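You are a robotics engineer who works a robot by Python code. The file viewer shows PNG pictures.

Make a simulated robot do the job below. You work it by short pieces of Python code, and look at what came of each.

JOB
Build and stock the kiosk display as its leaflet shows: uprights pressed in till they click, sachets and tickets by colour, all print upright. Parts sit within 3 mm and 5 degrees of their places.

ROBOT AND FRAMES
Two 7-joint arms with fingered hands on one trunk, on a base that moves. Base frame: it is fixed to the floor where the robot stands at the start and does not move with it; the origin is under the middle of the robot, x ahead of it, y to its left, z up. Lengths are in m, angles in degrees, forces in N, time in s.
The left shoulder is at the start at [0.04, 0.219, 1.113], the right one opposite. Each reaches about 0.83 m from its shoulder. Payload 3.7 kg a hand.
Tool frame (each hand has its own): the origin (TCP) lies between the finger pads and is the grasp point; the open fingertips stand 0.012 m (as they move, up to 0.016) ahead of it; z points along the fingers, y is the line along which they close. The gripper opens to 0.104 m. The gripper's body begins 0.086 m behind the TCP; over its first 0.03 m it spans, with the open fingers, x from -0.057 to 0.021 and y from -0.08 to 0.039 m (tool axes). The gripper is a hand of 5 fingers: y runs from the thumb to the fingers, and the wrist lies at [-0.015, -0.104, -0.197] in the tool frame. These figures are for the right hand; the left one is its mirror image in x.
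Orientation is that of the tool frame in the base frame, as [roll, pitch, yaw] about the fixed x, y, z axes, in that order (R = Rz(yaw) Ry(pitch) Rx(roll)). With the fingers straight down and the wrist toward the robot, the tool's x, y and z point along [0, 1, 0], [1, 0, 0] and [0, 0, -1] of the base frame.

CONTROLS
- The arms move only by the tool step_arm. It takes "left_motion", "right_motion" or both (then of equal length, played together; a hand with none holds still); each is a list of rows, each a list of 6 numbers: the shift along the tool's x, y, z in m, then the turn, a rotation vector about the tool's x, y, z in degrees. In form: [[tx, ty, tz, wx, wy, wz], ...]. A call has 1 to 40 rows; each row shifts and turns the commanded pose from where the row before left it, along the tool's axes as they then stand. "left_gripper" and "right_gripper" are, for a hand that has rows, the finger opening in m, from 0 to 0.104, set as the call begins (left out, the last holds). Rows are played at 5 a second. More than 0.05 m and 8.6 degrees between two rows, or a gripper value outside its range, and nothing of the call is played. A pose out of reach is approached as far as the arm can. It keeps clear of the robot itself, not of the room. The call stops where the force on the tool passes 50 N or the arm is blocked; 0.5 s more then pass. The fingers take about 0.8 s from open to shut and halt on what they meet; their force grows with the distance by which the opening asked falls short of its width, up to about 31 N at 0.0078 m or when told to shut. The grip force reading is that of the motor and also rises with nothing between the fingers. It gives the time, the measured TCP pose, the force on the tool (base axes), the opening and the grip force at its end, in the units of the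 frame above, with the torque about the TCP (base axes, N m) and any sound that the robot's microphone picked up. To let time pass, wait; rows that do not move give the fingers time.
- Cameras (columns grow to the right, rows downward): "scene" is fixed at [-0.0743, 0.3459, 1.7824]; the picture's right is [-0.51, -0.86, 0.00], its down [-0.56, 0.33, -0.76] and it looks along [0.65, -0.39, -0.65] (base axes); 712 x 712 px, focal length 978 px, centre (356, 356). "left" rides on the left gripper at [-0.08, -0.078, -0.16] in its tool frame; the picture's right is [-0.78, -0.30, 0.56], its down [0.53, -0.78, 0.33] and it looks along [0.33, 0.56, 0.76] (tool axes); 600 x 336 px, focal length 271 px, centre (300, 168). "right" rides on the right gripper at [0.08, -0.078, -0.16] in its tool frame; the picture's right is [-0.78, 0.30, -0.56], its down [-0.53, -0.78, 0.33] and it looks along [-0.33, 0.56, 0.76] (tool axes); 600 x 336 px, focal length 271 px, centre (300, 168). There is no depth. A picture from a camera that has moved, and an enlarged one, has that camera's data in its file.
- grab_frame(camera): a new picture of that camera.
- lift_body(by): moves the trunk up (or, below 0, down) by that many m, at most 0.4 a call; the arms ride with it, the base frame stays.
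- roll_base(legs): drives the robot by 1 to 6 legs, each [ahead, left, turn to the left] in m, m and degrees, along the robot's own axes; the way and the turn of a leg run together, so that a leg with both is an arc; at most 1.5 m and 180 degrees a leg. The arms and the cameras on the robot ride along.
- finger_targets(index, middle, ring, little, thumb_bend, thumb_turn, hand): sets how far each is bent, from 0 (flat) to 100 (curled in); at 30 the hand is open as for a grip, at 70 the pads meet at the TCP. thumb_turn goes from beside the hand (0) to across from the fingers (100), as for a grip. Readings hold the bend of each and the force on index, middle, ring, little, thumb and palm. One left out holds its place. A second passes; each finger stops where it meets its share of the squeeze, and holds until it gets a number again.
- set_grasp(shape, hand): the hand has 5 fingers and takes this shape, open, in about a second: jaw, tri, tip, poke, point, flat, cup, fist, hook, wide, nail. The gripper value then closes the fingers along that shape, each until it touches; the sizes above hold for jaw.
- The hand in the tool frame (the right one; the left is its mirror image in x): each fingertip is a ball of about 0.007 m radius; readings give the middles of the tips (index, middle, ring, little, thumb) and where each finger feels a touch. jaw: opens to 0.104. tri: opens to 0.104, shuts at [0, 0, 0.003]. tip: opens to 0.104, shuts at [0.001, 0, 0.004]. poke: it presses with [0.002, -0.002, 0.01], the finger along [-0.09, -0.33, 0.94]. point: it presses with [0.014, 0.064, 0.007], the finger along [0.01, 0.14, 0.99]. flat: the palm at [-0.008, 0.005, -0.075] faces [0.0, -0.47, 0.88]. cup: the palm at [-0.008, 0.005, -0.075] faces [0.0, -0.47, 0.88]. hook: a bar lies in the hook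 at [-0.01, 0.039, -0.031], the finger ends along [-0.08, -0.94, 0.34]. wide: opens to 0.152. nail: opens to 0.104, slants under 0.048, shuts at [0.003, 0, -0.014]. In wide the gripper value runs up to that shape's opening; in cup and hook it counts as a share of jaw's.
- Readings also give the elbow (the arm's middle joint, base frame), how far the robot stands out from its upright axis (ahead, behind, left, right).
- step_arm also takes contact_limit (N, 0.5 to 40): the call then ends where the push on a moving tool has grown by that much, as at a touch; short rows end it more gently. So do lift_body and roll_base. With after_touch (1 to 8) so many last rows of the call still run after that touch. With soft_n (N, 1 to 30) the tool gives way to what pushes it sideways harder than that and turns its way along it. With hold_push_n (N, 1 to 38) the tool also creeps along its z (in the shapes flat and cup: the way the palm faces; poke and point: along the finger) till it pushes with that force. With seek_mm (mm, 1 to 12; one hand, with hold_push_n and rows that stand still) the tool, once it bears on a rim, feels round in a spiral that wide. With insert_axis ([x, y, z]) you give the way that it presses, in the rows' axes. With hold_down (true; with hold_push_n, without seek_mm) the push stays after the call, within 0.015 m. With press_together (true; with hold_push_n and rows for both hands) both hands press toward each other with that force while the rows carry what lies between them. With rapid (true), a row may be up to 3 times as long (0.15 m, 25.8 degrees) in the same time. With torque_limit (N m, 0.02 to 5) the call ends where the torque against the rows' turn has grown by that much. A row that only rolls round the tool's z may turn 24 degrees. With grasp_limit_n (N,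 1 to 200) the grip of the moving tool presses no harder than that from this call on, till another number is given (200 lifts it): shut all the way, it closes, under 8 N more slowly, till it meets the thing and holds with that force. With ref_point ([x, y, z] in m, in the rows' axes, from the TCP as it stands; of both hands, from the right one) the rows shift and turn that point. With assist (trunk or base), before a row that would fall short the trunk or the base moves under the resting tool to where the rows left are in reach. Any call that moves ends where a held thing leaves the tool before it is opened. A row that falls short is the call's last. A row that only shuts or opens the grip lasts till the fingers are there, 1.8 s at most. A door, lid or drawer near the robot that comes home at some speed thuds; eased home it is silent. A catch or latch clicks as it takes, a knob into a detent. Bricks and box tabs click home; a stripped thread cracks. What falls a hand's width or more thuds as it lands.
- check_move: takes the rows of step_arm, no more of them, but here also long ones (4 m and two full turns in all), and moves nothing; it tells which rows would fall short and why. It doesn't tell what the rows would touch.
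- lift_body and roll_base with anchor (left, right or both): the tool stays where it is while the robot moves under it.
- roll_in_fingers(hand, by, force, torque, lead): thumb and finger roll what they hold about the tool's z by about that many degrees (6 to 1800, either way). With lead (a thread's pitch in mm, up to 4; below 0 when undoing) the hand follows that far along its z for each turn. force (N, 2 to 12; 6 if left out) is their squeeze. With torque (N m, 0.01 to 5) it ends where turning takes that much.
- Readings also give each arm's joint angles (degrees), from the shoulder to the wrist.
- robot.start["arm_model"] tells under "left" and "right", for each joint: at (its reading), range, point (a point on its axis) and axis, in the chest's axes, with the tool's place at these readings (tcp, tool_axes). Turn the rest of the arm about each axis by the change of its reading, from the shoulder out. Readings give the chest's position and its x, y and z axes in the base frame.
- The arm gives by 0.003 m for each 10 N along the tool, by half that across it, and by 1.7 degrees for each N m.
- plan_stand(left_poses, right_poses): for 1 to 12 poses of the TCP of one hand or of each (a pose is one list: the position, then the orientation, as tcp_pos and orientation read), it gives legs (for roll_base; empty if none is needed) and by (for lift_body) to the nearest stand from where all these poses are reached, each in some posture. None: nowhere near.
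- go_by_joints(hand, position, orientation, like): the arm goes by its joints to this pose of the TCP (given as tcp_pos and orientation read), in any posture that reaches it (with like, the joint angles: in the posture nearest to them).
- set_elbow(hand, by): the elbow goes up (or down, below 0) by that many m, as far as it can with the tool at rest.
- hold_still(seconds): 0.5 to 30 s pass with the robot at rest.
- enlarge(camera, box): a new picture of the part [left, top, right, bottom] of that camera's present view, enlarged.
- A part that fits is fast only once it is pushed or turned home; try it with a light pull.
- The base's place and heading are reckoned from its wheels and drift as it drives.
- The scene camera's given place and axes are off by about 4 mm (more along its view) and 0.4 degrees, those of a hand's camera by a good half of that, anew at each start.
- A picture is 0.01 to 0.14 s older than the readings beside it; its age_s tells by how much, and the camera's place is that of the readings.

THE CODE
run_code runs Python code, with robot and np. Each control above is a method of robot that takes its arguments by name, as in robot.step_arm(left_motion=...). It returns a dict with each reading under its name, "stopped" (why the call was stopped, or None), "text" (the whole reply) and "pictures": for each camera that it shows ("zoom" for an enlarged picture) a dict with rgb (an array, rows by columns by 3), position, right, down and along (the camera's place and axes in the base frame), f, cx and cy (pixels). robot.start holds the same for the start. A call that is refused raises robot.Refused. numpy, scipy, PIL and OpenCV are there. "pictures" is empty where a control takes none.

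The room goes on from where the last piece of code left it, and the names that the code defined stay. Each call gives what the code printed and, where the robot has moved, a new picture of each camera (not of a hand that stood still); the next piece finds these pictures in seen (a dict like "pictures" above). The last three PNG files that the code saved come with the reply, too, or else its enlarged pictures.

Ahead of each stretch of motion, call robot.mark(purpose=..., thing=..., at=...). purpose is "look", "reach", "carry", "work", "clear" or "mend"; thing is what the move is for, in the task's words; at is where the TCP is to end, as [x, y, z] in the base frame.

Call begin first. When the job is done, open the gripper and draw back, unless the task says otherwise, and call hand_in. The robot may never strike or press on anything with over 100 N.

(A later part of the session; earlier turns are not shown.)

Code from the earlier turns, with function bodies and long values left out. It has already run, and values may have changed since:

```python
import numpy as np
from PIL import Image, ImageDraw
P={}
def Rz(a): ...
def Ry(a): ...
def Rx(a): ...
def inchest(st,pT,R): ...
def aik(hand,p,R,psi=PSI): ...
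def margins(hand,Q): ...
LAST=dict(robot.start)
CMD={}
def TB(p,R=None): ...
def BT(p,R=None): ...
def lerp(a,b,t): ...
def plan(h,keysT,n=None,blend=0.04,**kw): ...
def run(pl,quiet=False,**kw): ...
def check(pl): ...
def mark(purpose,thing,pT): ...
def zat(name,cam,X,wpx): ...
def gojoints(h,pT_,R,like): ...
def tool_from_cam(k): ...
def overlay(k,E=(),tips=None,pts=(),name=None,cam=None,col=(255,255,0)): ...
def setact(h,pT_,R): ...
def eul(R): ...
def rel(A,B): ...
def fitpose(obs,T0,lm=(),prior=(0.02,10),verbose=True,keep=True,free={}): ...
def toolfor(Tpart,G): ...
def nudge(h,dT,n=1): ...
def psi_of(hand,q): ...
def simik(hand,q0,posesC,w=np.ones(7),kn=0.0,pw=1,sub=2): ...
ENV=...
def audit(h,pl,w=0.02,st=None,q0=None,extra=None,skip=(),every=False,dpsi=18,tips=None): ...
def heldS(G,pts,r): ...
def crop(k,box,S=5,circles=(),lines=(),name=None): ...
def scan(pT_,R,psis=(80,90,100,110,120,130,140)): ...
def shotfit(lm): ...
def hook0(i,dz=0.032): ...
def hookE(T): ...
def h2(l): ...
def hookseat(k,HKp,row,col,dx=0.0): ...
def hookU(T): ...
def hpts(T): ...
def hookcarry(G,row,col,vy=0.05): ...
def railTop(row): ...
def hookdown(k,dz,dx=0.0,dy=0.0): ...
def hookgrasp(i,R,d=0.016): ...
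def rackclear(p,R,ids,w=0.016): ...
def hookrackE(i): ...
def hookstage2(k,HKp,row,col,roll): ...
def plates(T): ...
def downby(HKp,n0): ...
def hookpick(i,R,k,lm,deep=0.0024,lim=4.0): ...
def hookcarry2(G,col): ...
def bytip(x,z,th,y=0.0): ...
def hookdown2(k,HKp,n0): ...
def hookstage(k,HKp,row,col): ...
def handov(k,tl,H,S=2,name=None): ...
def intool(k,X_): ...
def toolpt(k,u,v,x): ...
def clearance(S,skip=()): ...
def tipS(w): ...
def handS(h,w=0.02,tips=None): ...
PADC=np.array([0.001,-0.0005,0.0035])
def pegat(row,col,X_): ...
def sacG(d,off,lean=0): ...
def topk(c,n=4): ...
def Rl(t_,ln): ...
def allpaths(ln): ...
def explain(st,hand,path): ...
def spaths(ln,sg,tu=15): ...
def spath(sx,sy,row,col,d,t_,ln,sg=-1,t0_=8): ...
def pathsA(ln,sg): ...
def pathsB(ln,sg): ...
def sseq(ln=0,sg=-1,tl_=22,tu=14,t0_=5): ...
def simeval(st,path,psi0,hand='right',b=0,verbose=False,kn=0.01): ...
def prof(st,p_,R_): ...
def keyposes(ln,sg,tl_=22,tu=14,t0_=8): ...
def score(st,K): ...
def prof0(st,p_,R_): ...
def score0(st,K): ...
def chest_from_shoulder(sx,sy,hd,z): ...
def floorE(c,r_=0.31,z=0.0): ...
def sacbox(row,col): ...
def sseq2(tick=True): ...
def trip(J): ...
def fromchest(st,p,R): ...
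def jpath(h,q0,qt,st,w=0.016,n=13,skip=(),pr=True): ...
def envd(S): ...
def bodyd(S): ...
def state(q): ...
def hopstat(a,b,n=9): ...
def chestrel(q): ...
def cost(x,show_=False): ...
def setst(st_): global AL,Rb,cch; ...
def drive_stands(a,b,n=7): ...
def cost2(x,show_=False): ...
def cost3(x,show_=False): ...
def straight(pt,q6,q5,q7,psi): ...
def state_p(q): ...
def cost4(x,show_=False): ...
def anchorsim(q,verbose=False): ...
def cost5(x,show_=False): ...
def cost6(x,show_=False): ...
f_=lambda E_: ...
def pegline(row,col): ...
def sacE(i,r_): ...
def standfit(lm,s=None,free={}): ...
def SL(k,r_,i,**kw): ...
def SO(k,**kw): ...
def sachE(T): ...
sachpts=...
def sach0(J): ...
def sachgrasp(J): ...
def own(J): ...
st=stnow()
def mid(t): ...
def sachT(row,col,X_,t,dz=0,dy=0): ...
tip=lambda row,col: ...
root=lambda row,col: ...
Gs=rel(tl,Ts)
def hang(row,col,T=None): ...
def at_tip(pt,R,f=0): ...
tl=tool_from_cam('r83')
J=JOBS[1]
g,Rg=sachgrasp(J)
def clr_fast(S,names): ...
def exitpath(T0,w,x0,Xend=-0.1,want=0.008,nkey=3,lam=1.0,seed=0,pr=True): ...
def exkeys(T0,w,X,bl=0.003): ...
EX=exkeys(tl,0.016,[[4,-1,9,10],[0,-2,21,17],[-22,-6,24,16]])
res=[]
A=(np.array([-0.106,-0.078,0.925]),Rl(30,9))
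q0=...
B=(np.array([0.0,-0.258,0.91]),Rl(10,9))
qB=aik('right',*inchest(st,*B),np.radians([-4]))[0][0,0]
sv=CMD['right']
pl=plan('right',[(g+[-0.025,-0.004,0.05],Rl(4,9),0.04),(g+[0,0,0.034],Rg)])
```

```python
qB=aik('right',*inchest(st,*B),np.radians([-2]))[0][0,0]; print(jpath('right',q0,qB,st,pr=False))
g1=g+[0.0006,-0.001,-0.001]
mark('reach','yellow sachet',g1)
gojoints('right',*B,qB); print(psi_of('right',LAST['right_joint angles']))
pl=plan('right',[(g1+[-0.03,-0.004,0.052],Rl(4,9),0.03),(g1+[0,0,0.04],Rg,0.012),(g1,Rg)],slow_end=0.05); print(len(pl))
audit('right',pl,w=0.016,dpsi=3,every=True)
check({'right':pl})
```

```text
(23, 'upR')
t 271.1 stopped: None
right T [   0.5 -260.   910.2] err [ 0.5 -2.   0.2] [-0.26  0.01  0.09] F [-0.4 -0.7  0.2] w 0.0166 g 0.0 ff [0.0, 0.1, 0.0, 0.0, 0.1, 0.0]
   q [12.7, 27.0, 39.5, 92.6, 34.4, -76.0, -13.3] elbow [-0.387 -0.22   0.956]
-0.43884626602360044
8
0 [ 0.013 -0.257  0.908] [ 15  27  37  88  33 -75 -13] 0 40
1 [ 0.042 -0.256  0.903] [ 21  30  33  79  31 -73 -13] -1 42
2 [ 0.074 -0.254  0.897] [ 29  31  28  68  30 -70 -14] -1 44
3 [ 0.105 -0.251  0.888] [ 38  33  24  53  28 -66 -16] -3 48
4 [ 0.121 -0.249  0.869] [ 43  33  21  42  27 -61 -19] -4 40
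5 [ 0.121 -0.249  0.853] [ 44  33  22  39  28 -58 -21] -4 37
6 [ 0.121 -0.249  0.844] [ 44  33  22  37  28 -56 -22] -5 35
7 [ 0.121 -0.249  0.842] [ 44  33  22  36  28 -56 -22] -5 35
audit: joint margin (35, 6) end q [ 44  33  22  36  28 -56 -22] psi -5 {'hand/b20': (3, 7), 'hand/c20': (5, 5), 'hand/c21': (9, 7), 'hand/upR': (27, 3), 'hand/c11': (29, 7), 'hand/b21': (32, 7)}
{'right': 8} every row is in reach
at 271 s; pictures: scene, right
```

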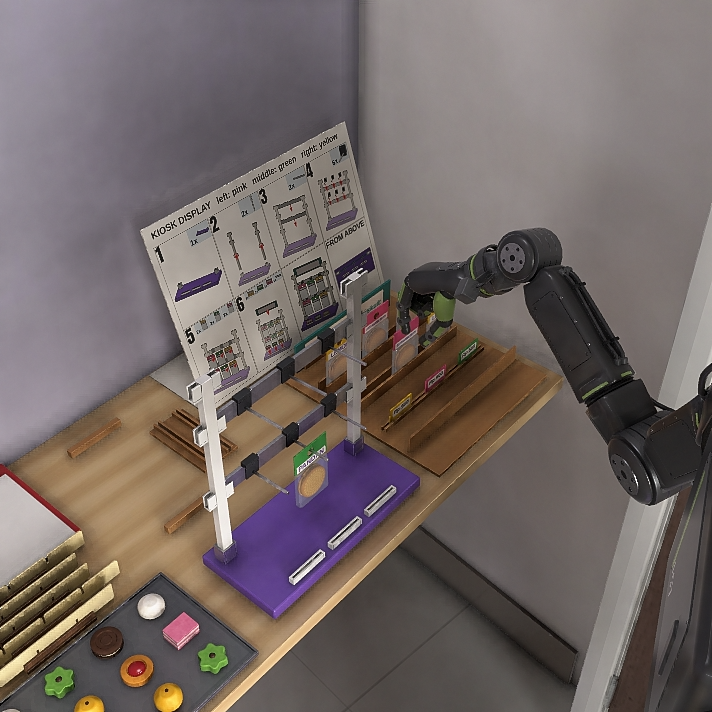

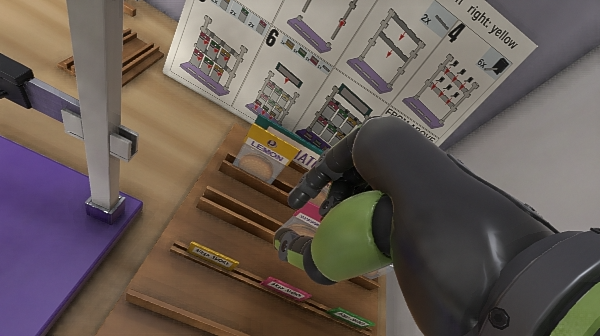

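```python
zat('r85t0','right',[0.001,-0.23,0.79],100); zat('r85t1','right',[0.001,-0.315,0.79],100); zat('r85t2','right',[0.001,-0.4,0.79],100); zat('r85','right',sach0(J)[0],110)
overlay('r85',sachE(sach0(J))); Image.fromarray(P['r85t0']['rgb']).save('t0.png'); Image.fromarray(P['r85t1']['rgb']).save('t1.png')
```

```text
at 271 s; pictures: ov_r85.png, t0.png, t1.png
```

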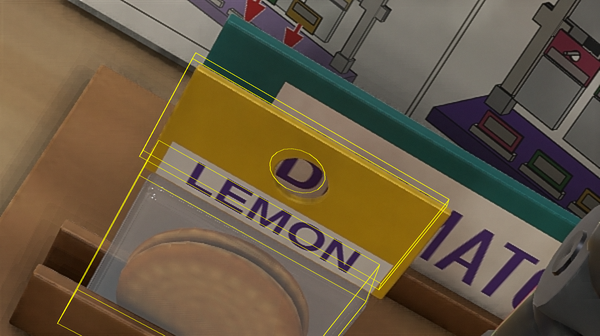

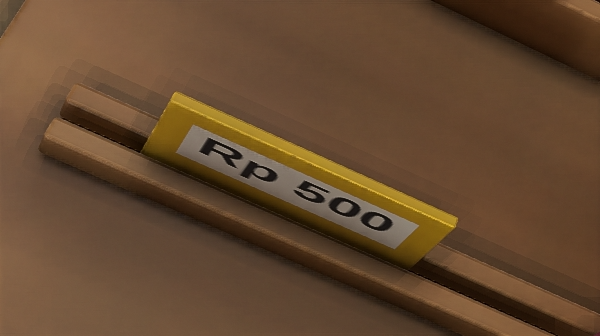

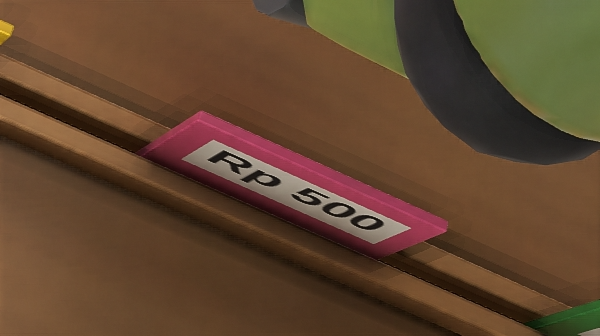

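```python
g1=g+[0.0,-0.001,-0.0015]
pl=plan('right',[(g1+[-0.035,-0.004,0.054],Rl(4,9),0.03),(g1+[0,0,0.046],Rg,0.012),(g1,Rg)],slow_end=0.06); print(len(pl))
audit('right',pl,w=0.016,dpsi=3)
r=run({'right':pl})
zat('r86','right',sach0(J)[0],160); zat('s86','scene',sach0(J)[0],100)
tl=tool_from_cam('r86'); overlay('r86',sachE(sach0(J)),tips=LAST['right_fingertips']); overlay('s86',sachE(sach0(J)))
```

```text
8
audit: joint margin (35, 7) end q [ 44  33  22  37  28 -56 -22] psi -5 {'hand/b20': (3, 7), 'hand/c20': (5, 5), 'hand/c21': (8, 7), 'hand/upR': (27, 3), 'hand/c11': (29, 7), 'hand/b21': (32, 7)}
t 273.9 stopped: None
right T [ 121.1 -249.5  841.3] err [ 0.8 -0.3 -0.1] [-0.2   0.12  0.17] F [ 0.4 -0.4 -0.2] w 0.0166 g 0.1 ff [0.1, 0.1, 0.0, 0.1, 0.1, 0.0]
   q [42.8, 33.4, 22.2, 39.6, 28.9, -57.5, -21.9] elbow [-0.269 -0.201  1.045]
at 274 s; pictures: scene, right, ov_r86.png, ov_s86.png
```

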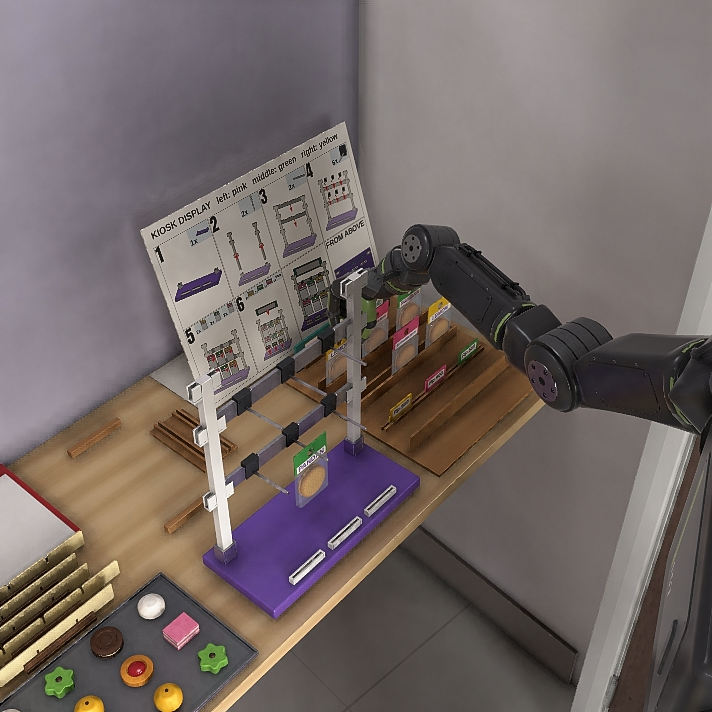

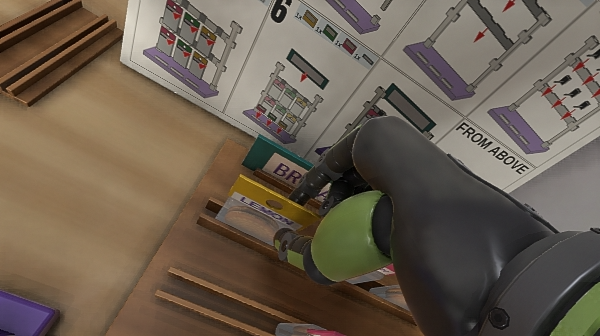

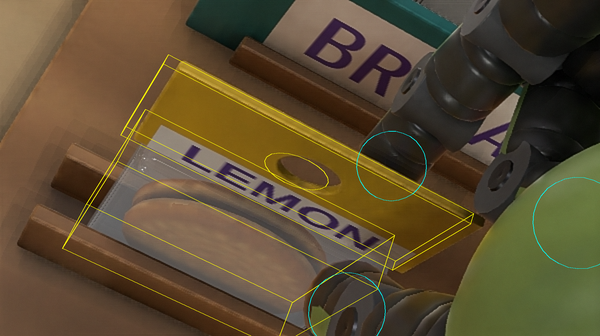

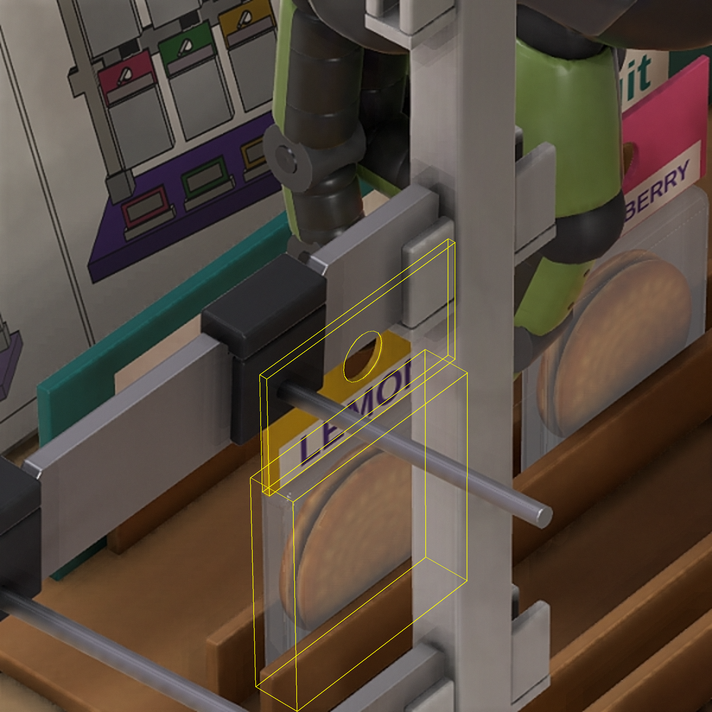

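```python
ob=SO('r86',TL=(179,67),BL=(135,139),lTL=(161,126),lBL=(149,147),H=(308,173),lTR=(394,238))+SO('s86',BL=(270,495),lTL=(279,449),lBL=(280,484))
Ts=fitpose(ob,sach0(J),prior=(0.002,1.0))
tl=tool_from_cam('r86'); print(tl[0]*1000,'pad in card',Ts[1].T@(tl[0]+tl[1]@PADC-Ts[0])*1000)
```

```text
fit p [ 124.7 -234.3  843.9] eul [1.06 1.15 1.3 ] rms 3.1 sd [0.62 0.62 0.73] [0.47 0.54 0.41] {}
    ('r86', '-1,0,0', 308, 173) [-4.7 -2.8]
    ('r86', '-1,-lw,-lu', 394, 238) [9.1 4.3]
[ 119.6124 -253.0066  845.2469] pad in card [ -5.8446 -17.084   -1.7776]
at 274 s; pictures: none, as the robot has not moved
```

```python
ob=SO('r86',TL=(179,67),BL=(135,139),lTL=(161,126),lBL=(149,147),H=(308,173))+SO('s86',BL=(270,495),lTL=(279,449),lBL=(280,484))
Ts=fitpose(ob,sach0(J),prior=(0.002,1.0))
tl=tool_from_cam('r86'); print(tl[0]*1000,'pad in card',Ts[1].T@(tl[0]+tl[1]@PADC-Ts[0])*1000)
crop('r86',(100,40,500,320),2,lines=sachE(Ts))
```

```text
fit p [ 121.4 -231.3  848. ] eul [-0.41  0.59  0.1 ] rms 1.1 sd [0.7  0.68 0.82] [0.48 0.53 0.59] {}
[ 120.1612 -250.3414  842.0081] pad in card [ -1.5876 -17.4703  -9.4147]
at 274 s; pictures: c_r86.png
```

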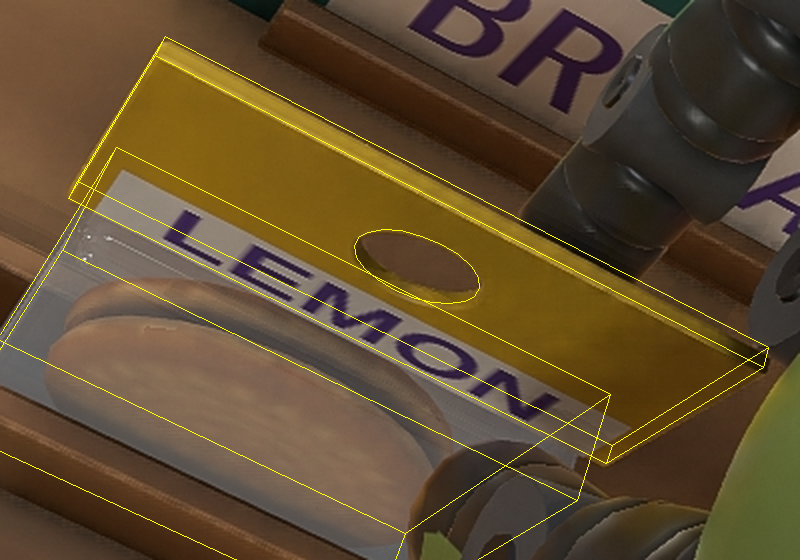

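```python
pl=nudge('right',[0.001,0,0.0005],1)*5
r=run({'right':pl},right_gripper=0.0,grasp_limit_n=4)
for k in own(J): ENV.pop(k,None)
Gn=(Gs[0].copy(),Gs[1]); padc=np.array([0,-0.0172,-0.0088]); Gn=(PADC-Gs[1]@padc,Gs[1]); print(Gn[0]*1000,Gs[0]*1000)
HSs=heldS(Gn,sachpts,0.001)
for t_ in (18,15,12,9,6,3):
    Tq=toolfor((sachT(0,-1,-0.0355,t_,dz=-0.003)[0],Rz(-3)@Ry(-t_)),Gn)
    for w_ in (0.002,0.016):
        S=handS('right',w_); S=np.c_[Tq[0]+S[:,:3]@Tq[1].T,S[:,3]]; c=clearance(S); print(t_,w_,{k:round(v*1000) for k,v in sorted(c.items(),key=lambda kv:kv[1])[:6]})
zat('r87','right',sach0(J)[0],160)
```

```text
t 275.4 stopped: None
right T [ 121. -250.  842.] err [-0.3 -0.7  0.1] [-0.19  0.02  0.15] F [-0.4 -0.8 -0.2] w 0.0 g 3.9 ff [3.5, 0.0, 0.0, 0.0, 3.3, 0.0]
   q [43.2, 33.5, 22.1, 39.2, 28.9, -57.4, -22.1] elbow [-0.272 -0.204  1.05 ]
right_touch [[0.0027, -0.0017, 0.0038], None, None, None, [-0.0004, -0.0029, 0.0028]]
[19.4771 -1.7237 -2.0116] [17.8369 -2.0691 -2.4729]
18 0.002 {'pg0-1': 7, 'upR': 9, 'hk0-1': 12, 'railLo': 13, 'pg1-1': 24, 'railUp': 29}
18 0.016 {'upR': 4, 'pg0-1': 6, 'railLo': 7, 'hk0-1': 8, 'pg1-1': 24, 'railUp': 29}
15 0.002 {'pg0-1': 7, 'upR': 7, 'hk0-1': 11, 'railLo': 12, 'pg1-1': 22, 'railUp': 26}
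15 0.016 {'upR': 3, 'railLo': 6, 'pg0-1': 6, 'hk0-1': 7, 'pg1-1': 22, 'railUp': 26}
12 0.002 {'upR': 6, 'pg0-1': 7, 'railLo': 10, 'hk0-1': 10, 'pg1-1': 21, 'railUp': 22}
12 0.016 {'upR': 2, 'railLo': 5, 'pg0-1': 6, 'hk0-1': 7, 'pg1-1': 21, 'railUp': 22}
9 0.002 {'upR': 4, 'pg0-1': 7, 'railLo': 9, 'hk0-1': 9, 'railUp': 18, 'pg1-1': 20}
9 0.016 {'upR': 0, 'railLo': 4, 'hk0-1': 6, 'pg0-1': 6, 'railUp': 18, 'pg1-1': 20}
6 0.002 {'upR': 2, 'railLo': 7, 'pg0-1': 7, 'hk0-1': 8, 'railUp': 15, 'pg1-1': 18}
6 0.016 {'upR': -1, 'railLo': 2, 'hk0-1': 5, 'pg0-1': 7, 'railUp': 15, 'pg1-1': 18}
3 0.002 {'upR': -1, 'railLo': 6, 'hk0-1': 7, 'pg0-1': 7, 'railUp': 12, 'pg1-1': 17}
3 0.016 {'upR': -2, 'railLo': 1, 'hk0-1': 4, 'pg0-1': 6, 'railUp': 12, 'pg1-1': 17}
at 275 s; pictures: scene, right, 770_zoom.png
```

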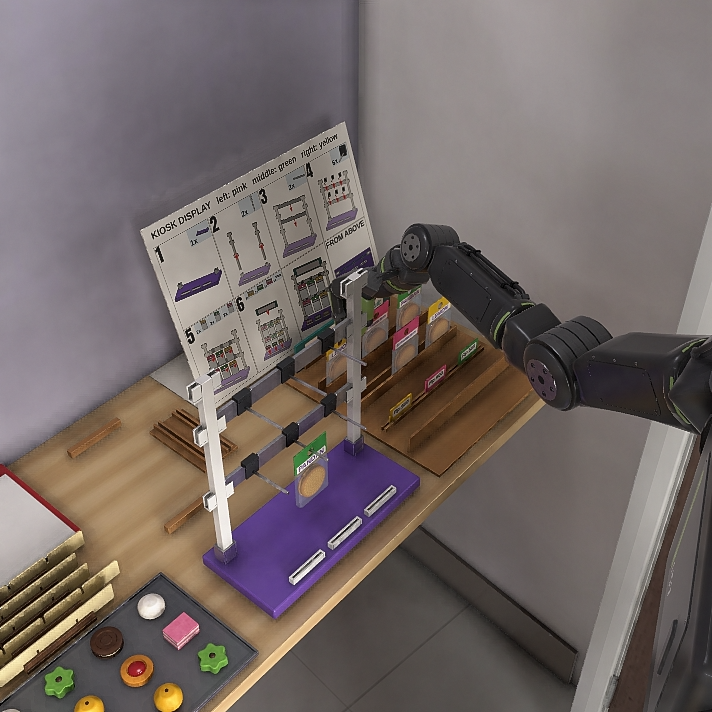

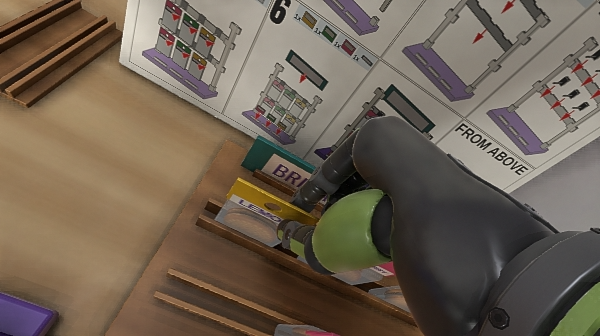

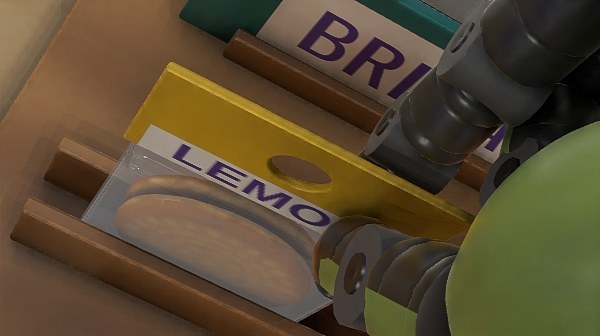

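```python
for s_,nm in ((-1,'upR'),(1,'upL')):
    y_=124*s_; ENV[nm]=([-5.7,y_-7.6,781],[5.7,y_+7.6,1083])
    for j,(za,zb) in enumerate(((885,912),(995,1022),(1060,1084))): ENV[nm+'p%d'%j]=([-5.5,y_-20.5,za],[5.5,y_+20.5,zb])
    ENV[nm+'s']=([-9.5,y_-11.5,781],[9.5,y_+11.5,806])
p0,R0=BT(*CMD['right'])
Tp=toolfor(sachT(0,-1,-0.078,17),Gn)
keys=[(p0+[-0.001,0,0.052],R0,0.015),([0.02,-0.24,0.899],lerp((p0,R0),Tp,0.45)[1],0.04),([-0.055,-0.21,0.899],lerp((p0,R0),Tp,0.85)[1],0.05),([-0.095,-0.13,0.899],Tp[1],0.03),Tp]
pl=plan('right',keys,slow_end=0.04,slow_start=0.03); print(len(pl))
audit('right',pl,w=0.002,extra=HSs,dpsi=4,every=True,skip=('slot2','rack'))
HH=[np.c_[BT(*p)[0]+HSs[:,:3]@BT(*p)[1].T,HSs[:,3]] for p in pl[:6]]; print([(h[:,0].min().round(3),h[:,2].min().round(3)) for h in HH])
check({'right':pl})
```

```text
14
0 [ 0.121 -0.249  0.846] [ 43  33  21  38  28 -57 -21] -4 37
1 [ 0.121 -0.249  0.86 ] [ 43  33  21  41  28 -59 -20] -4 40
2 [ 0.116 -0.249  0.891] [ 41  34  22  49  27 -65 -16] -3 48
3 [ 0.084 -0.246  0.896] [ 30  32  26  66  29 -69 -12] 0 45
4 [ 0.05  -0.243  0.897] [ 21  29  31  79  30 -71  -9] 1 44
5 [ 0.017 -0.236  0.899] [ 13  25  34  90  31 -71  -7] 1 43
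6 [-0.015 -0.226  0.899] [  6  21  38 100  31 -70  -6] 1 43
7 [-0.044 -0.209  0.899] [  1  16  39 109  31 -69  -5] 0 35
8 [-0.067 -0.184  0.899] [ -2  11  38 116  28 -68  -3] -1 28
9 [-0.083 -0.155  0.899] [ -4   6  36 121  24 -67  -2] -2 23
10 [-0.089 -0.122  0.899] [ -4   1  32 124  18 -66   0] -5 20
11 [-0.081 -0.102  0.899] [ -2   0  29 123  14 -65   0] -7 20
12 [-0.077 -0.093  0.899] [ -1   0  27 123  12 -65   1] -8 21
13 [-0.076 -0.091  0.898] [ -1   0  27 123  12 -65   1] -7 21
audit: joint margin (20, 10) end q [ -1   0  27 123  12 -65   1] psi -7 {'held/table': (5, 0), 'held/pg0-1': (8, 13), 'hand/pg0-1': (8, 13), 'hand/c21': (12, 0), 'held/sb0+0': (16, 13), 'hand/upRp2': (21, 3)}
[(np.float64(0.11), np.float64(0.771)), (np.float64(0.11), np.float64(0.785)), (np.float64(0.106), np.float64(0.816)), (np.float64(0.075), np.float64(0.821)), (np.float64(0.042), np.float64(0.823)), (np.float64(0.011), np.float64(0.824))]
{'right': 14} every row is in reach
at 275 s; pictures: scene
```

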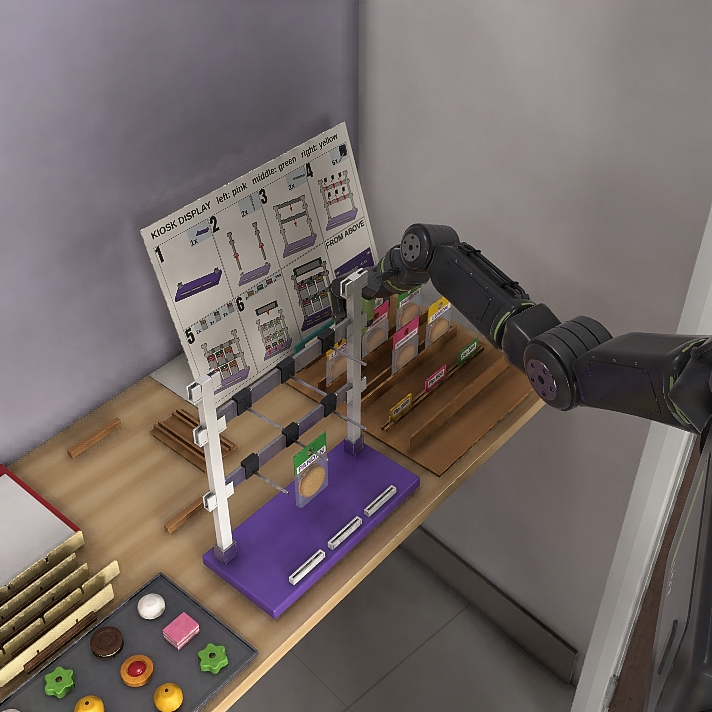

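```python
keys[0]=(p0+[0,0,0.054],R0,0.014)
pl=plan('right',keys,slow_end=0.04,slow_start=0.08); print(len(pl),[BT(*p)[0].round(3) for p in pl[:6]])
mark('carry','yellow sachet',toolfor(sachT(0,-1,-0.0355,13),Gn)[0])
r=run({'right':pl}); print(psi_of('right',LAST['right_joint angles']))
zat('r88','right',pegat(0,-1,-0.06),200); zat('s88','scene',pegat(0,-1,-0.06),120);  zat('l88','left',pegat(0,-1,-0.06),80)
```

```text
15 [array([ 0.121, -0.249,  0.845]), array([ 0.121, -0.249,  0.855]), array([ 0.121, -0.249,  0.869]), array([ 0.12 , -0.249,  0.889]), array([ 0.095, -0.247,  0.897]), array([ 0.06 , -0.244,  0.898])]
t 279.5 stopped: None
right T [-76.2 -90.3 897.4] err [-0.   0.8 -1.1] [-0.16  0.24  0.25] F [-0.5  0.5 -0.6] w 0.0 g 4.7 ff [3.8, 0.0, 0.0, 0.0, 3.8, 0.0]
   q [-6.8, 12.7, 19.0, 123.2, 12.3, -62.6, 18.1] elbow [-0.504 -0.173  0.915]
right_touch [[0.0011, -0.0009, 0.0025], None, None, None, [0.0009, -0.0023, 0.0027]]
9.03391173592525
at 280 s; pictures: scene, right, 776_zoom.png, 778_zoom.png, 780_zoom.png
```

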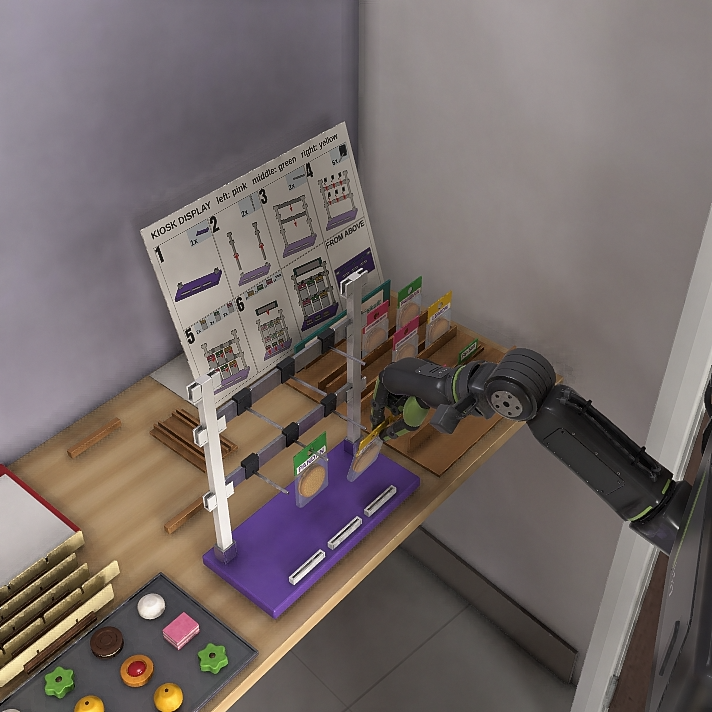

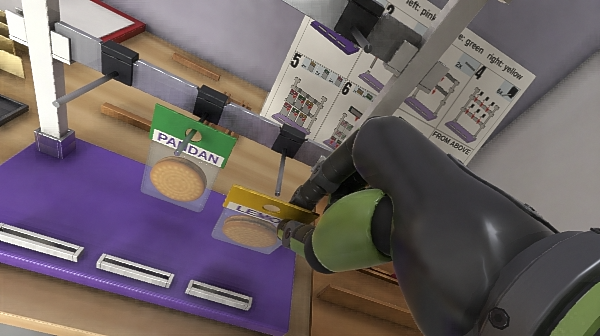

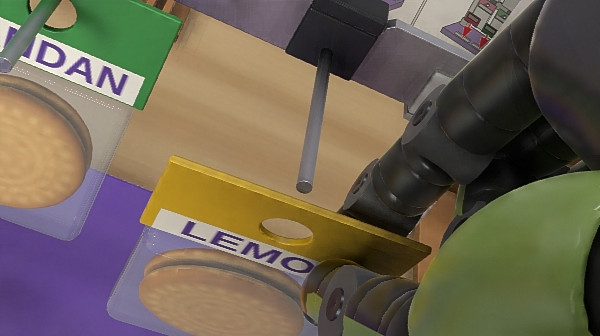

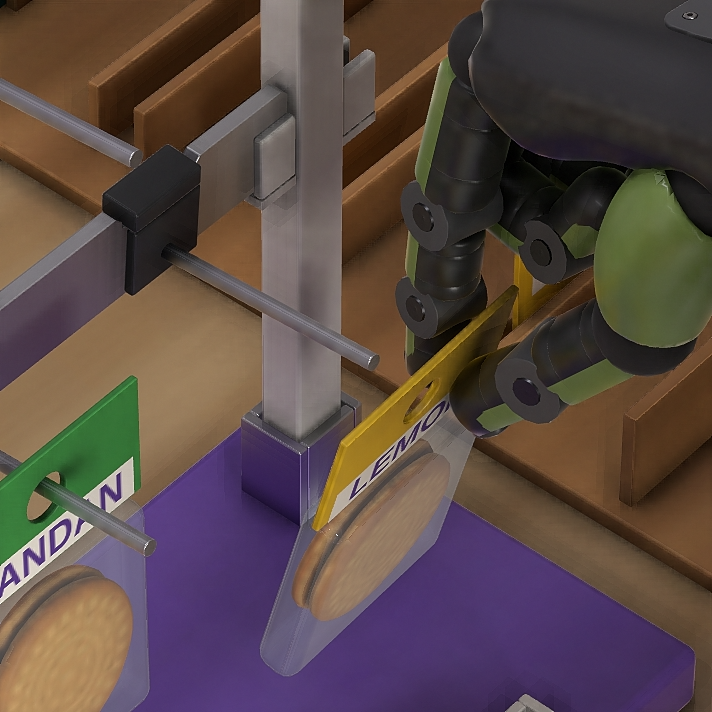

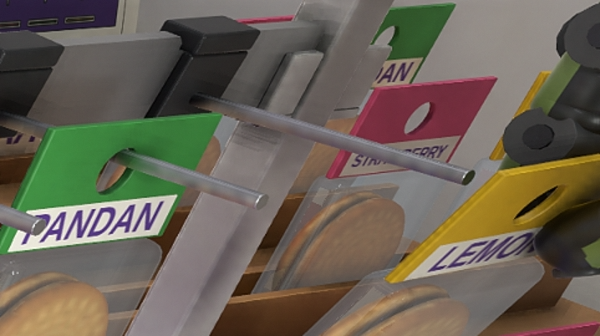

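```python
ob=SO('r88',TL=(171,161),BL=(140,221),lTL=(161,209),lBL=(152,227),H=(286,232),TR=(430,254))+SO('s88',TL=(347,442),TR=(518,290),BL=(319,530),H=(423,402),lTL=(337,493),lBL=(328,523))+SO('l88',TL=(502,175),BL=(393,283),H=(536,202),lTL=(440,246),lBL=(404,281))
lm=[('r88',tip(0,-1),304,187),('s88',tip(0,-1),374,360),('l88',tip(0,-1),469,177),('l88',tip(0,0),262,202),('s88',tip(0,0),150,548),('r88',root(0,-1),326,51),('s88',root(0,-1),168,250),('l88',root(0,-1),196,101),('r88',tip(0,0),4,66)]
Ts=fitpose(ob,sachT(0,-1,-0.078,17),lm=lm,prior=(0.005,6))
print('hole - peg line',(Ts[0]-pegat(0,-1,Ts[0][0]))*1000)
tl=tool_from_cam('r88'); Gs=rel(tl,Ts); setact('right',*tl); print(Gs[0]*1000,Ts[1].T@(tl[0]+tl[1]@PADC-Ts[0])*1000)
for k in ('r88','s88','l88'): overlay(k,sachE(Ts)+[pegline(0,-1)])
```

```text
fit p [-78.9 -70.7 902.9] eul [ -0.33 -13.12   2.05] rms 1.5 sd [0.2  0.21 0.26] [0.34 0.41 0.32] {}
    ('s88', [-65.0, -72.3, 902.7], 374, 360) [-0.4  4.2]
hole - peg line [ 0.      1.4777 -0.8843]
[20.219  -2.3737 -2.3696] [  0.6625 -17.9452  -9.2123]
at 280 s; pictures: ov_r88.png, ov_s88.png, ov_l88.png
```

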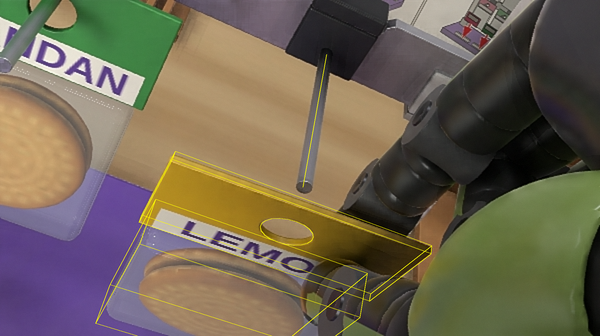

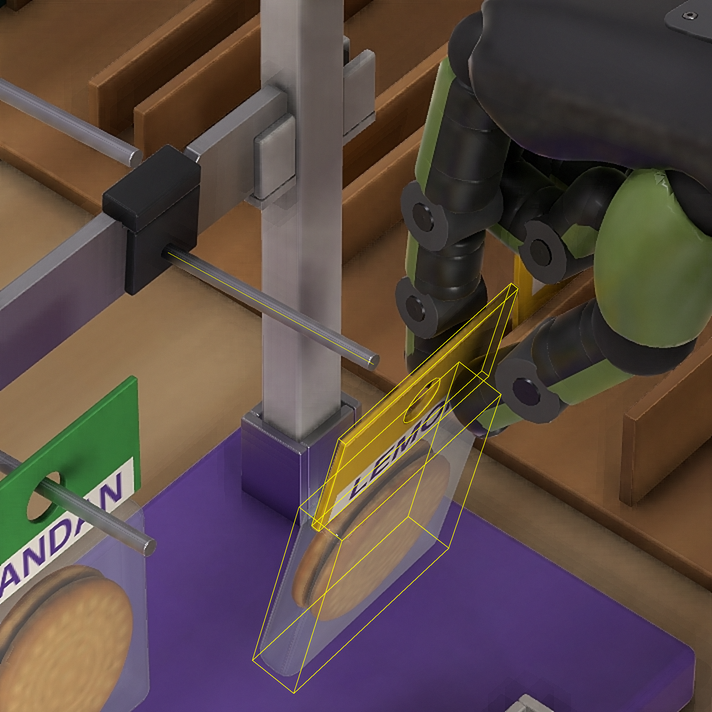

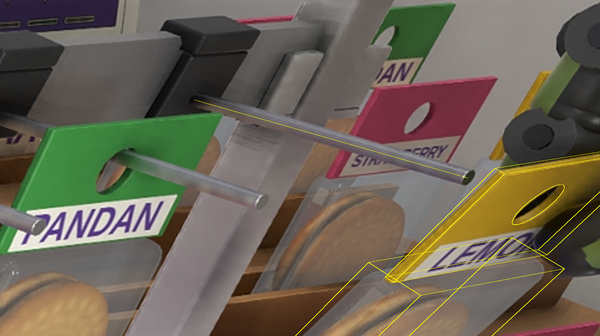

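```python
def sachY(row,col,X_,t,yaw=0,dz=0,dy=0): return (pegat(row,col,X_)+[0,dy,dz],Rz(yaw)@Ry(-t))
def clrat(Tq,w_,n=6):
    S=handS('right',w_); S=np.c_[Tq[0]+S[:,:3]@Tq[1].T,S[:,3]]; c=clearance(S); return {k:round(v*1000) for k,v in sorted(c.items(),key=lambda kv:kv[1])[:n]}
for t_ in (12,9,6,3,0,-2):
    Tq=toolfor(sachY(0,-1,-0.0352,t_,-1,dz=-0.003),Gs); print(t_,eul(Tq[1]))
    for w_ in (0.002,0.012): print('    ',w_,clrat(Tq,w_))
```

```text
12 [161.83 -11.98  85.64]
     0.002 {'pg0-1': 8, 'upRp0': 10, 'railLo': 11, 'hk0-1': 11, 'upR': 15, 'upRp1': 20}
     0.012 {'upRp0': 7, 'railLo': 7, 'pg0-1': 7, 'hk0-1': 8, 'upR': 13, 'upRp1': 20}
9 [164.89 -11.79  85.01]
     0.002 {'pg0-1': 8, 'railLo': 9, 'upRp0': 9, 'hk0-1': 10, 'upR': 11, 'upRp1': 17}
     0.012 {'upRp0': 6, 'railLo': 6, 'pg0-1': 7, 'hk0-1': 8, 'upR': 11, 'upRp1': 17}
6 [167.94 -11.56  84.39]
     0.002 {'upR': 7, 'railLo': 8, 'pg0-1': 8, 'upRp0': 8, 'hk0-1': 9, 'upRp1': 13}
     0.012 {'railLo': 5, 'upRp0': 5, 'hk0-1': 7, 'upR': 7, 'pg0-1': 7, 'upRp1': 13}
3 [170.99 -11.31  83.79]
     0.002 {'upR': 3, 'railLo': 6, 'upRp0': 7, 'hk0-1': 8, 'pg0-1': 8, 'upRp1': 9}
     0.012 {'railLo': 3, 'upR': 3, 'upRp0': 4, 'hk0-1': 6, 'pg0-1': 8, 'upRp1': 9}
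0 [174.04 -11.02  83.2 ]
     0.002 {'upR': 0, 'railLo': 5, 'upRp0': 6, 'upRp1': 6, 'hk0-1': 7, 'pg0-1': 8}
     0.012 {'upR': 0, 'railLo': 1, 'upRp0': 3, 'hk0-1': 5, 'upRp1': 6, 'pg0-1': 8}
-2 [176.06 -10.81  82.81]
     0.002 {'upR': -3, 'railLo': 4, 'upRp1': 4, 'upRp0': 5, 'hk0-1': 6, 'pg0-1': 8}
     0.012 {'upR': -3, 'railLo': 0, 'upRp0': 2, 'upRp1': 4, 'hk0-1': 5, 'pg0-1': 7}
at 280 s; pictures: none, as the robot has not moved
```

```python
keys=[(*toolfor(sachY(0,-1,-0.070,12.5,1.5,dz=0.0005),Gs),0.003),(*toolfor(sachY(0,-1,-0.060,11,1,dz=0.0005),Gs),0.004),(*toolfor(sachY(0,-1,-0.041,6.5,-1,dz=0.0),Gs),0.004),toolfor(sachY(0,-1,-0.0352,6,-1,dz=-0.003),Gs)]
pl=plan('right',keys,v=0.009,w=2.5); print(len(pl))
audit('right',pl,w=0.002,dpsi=4,extra=heldS(Gs,sachpts,0.0),skip=())
mark('carry','yellow sachet',keys[-1][0])
r=run({'right':pl},contact_limit=3.5)
zat('r89','right',pegat(0,-1,-0.035),160); zat('s89','scene',pegat(0,-1,-0.035),120);  zat('l89','left',pegat(0,-1,-0.035),80)
```

```text
7
audit: joint margin (22, 0) end q [  4  16  16 112  11 -70  21] psi 9 {'held/pg0-1': (2, 2), 'hand/upR': (7, 6), 'hand/railLo': (8, 6), 'hand/pg0-1': (8, 4), 'hand/upRp0': (8, 6), 'hand/hk0-1': (9, 6)}
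t 281.7 stopped: None
right T [-34.  -95.1 891.5] err [ 0.3 -2.9 -0. ] [-0.08 -0.13 -0.36] F [ 0.3 -0.3 -0.8] w 0.0 g 3.4 ff [3.8, 0.0, 0.0, 0.0, 3.8, 0.0]
   q [4.5, 15.2, 17.4, 113.4, 10.8, -71.5, 20.1] elbow [-0.442 -0.165  0.922]
right_touch [[0.0014, -0.001, 0.0032], None, None, None, [0.0009, -0.0029, 0.0029]]
at 282 s; pictures: scene, right, 784_zoom.png, 786_zoom.png, 788_zoom.png
```

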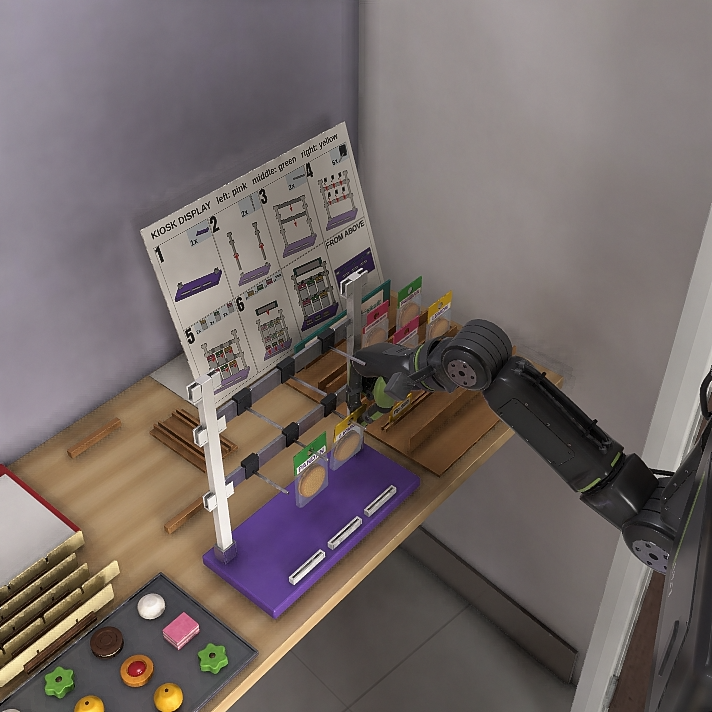

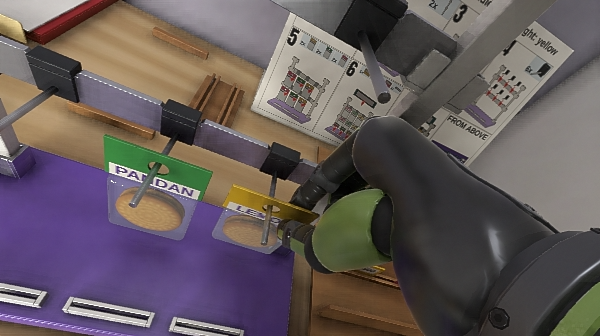

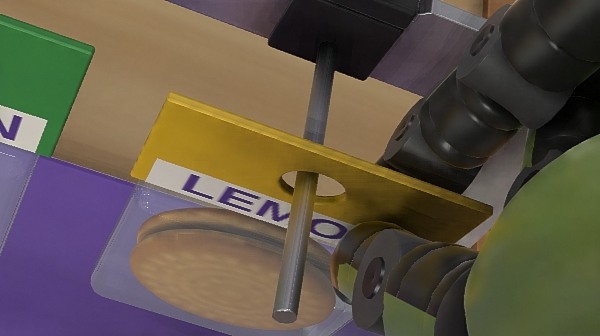

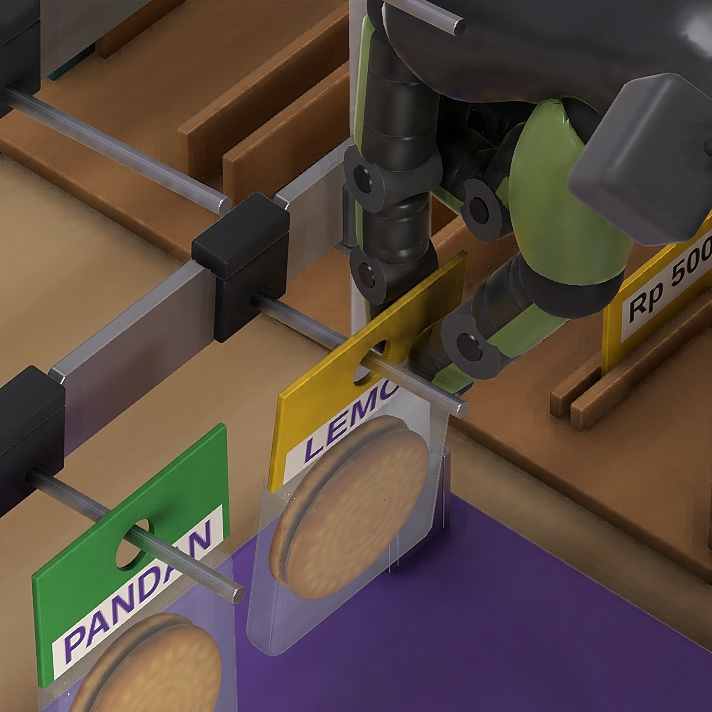

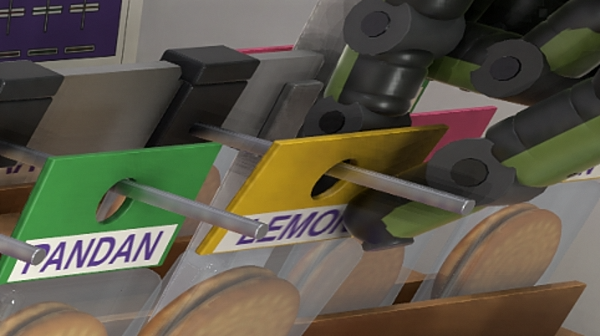

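```python
ob=SO('r89',TL=(169,99),BL=(131,174),lTL=(156,159),lBL=(145,180),H=(313,185),TR=(492,213))+SO('s89',TL=(281,398),TR=(468,255),BL=(273,492),H=(372,363),lTL=(286,454),lBL=(282,486))+SO('l89',TL=(278,146),TR=(447,127),BL=(200,255),H=(335,180),lTL=(235,219),lBL=(213,252))
lm=[('r89',tip(0,-1),284,316),('s89',tip(0,-1),462,408),('l89',tip(0,-1),469,207),('l89',tip(0,0),262,232),('s89',tip(0,0),238,595),('r89',root(0,-1),328,46),('s89',root(0,-1),257,299),('l89',root(0,-1),195,131),('s89',root(0,0),32,475)]
Ts=fitpose(ob,sachT(0,-1,-0.035,6),lm=lm,prior=(0.005,6))
print('hole - peg line',(Ts[0]-pegat(0,-1,Ts[0][0]))*1000)
tl=tool_from_cam('r89'); setact('right',*tl)
```

```text
fit p [-35.9 -74.9 897.5] eul [-0.95 -6.75 -1.39] rms 1.2 sd [0.18 0.2  0.24] [0.28 0.41 0.27] {}
hole - peg line [ 0.     -2.2717 -2.8771]
at 282 s; pictures: none, as the robot has not moved
```

```python
r=run({'right':nudge('right',[0.0004,0.0021,-0.0005],1)},quiet=True)
p1,R1=BT(*CMD['right'])
mark('clear','yellow sachet',p1+[-0.06,-0.02,0.03])
pl=[TB(p1,R1),TB(p1+[-0.0015,0,0.001],R1),TB(p1+[-0.003,-0.0005,0.004],Ry(-1)@R1),TB(p1+[-0.003,-0.001,0.007],Ry(-2.5)@R1),TB(p1+[-0.003,-0.001,0.008],Ry(-3)@R1)]
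r=run({'right':pl},right_gripper=0.016)
zat('r90','right',pegat(0,-1,-0.035),160); zat('s90','scene',pegat(0,-1,-0.035),120);  zat('l90','left',pegat(0,-1,-0.035),80)
```

```text
t 284.1 stopped: None
right T [-36.  -92.3 901.1] err [2.  1.4 1.9] [-0.24 -0.26 -0.01] F [-0.7 -0.3  0.8] w 0.0185 g 0.0 ff [0.1, 0.0, 0.0, 0.0, 0.1, 0.0]
   q [3.0, 14.4, 17.5, 115.6, 9.9, -69.0, 20.3] elbow [-0.451 -0.165  0.916]
at 285 s; pictures: scene, right, 793_zoom.png, 795_zoom.png, 797_zoom.png
```

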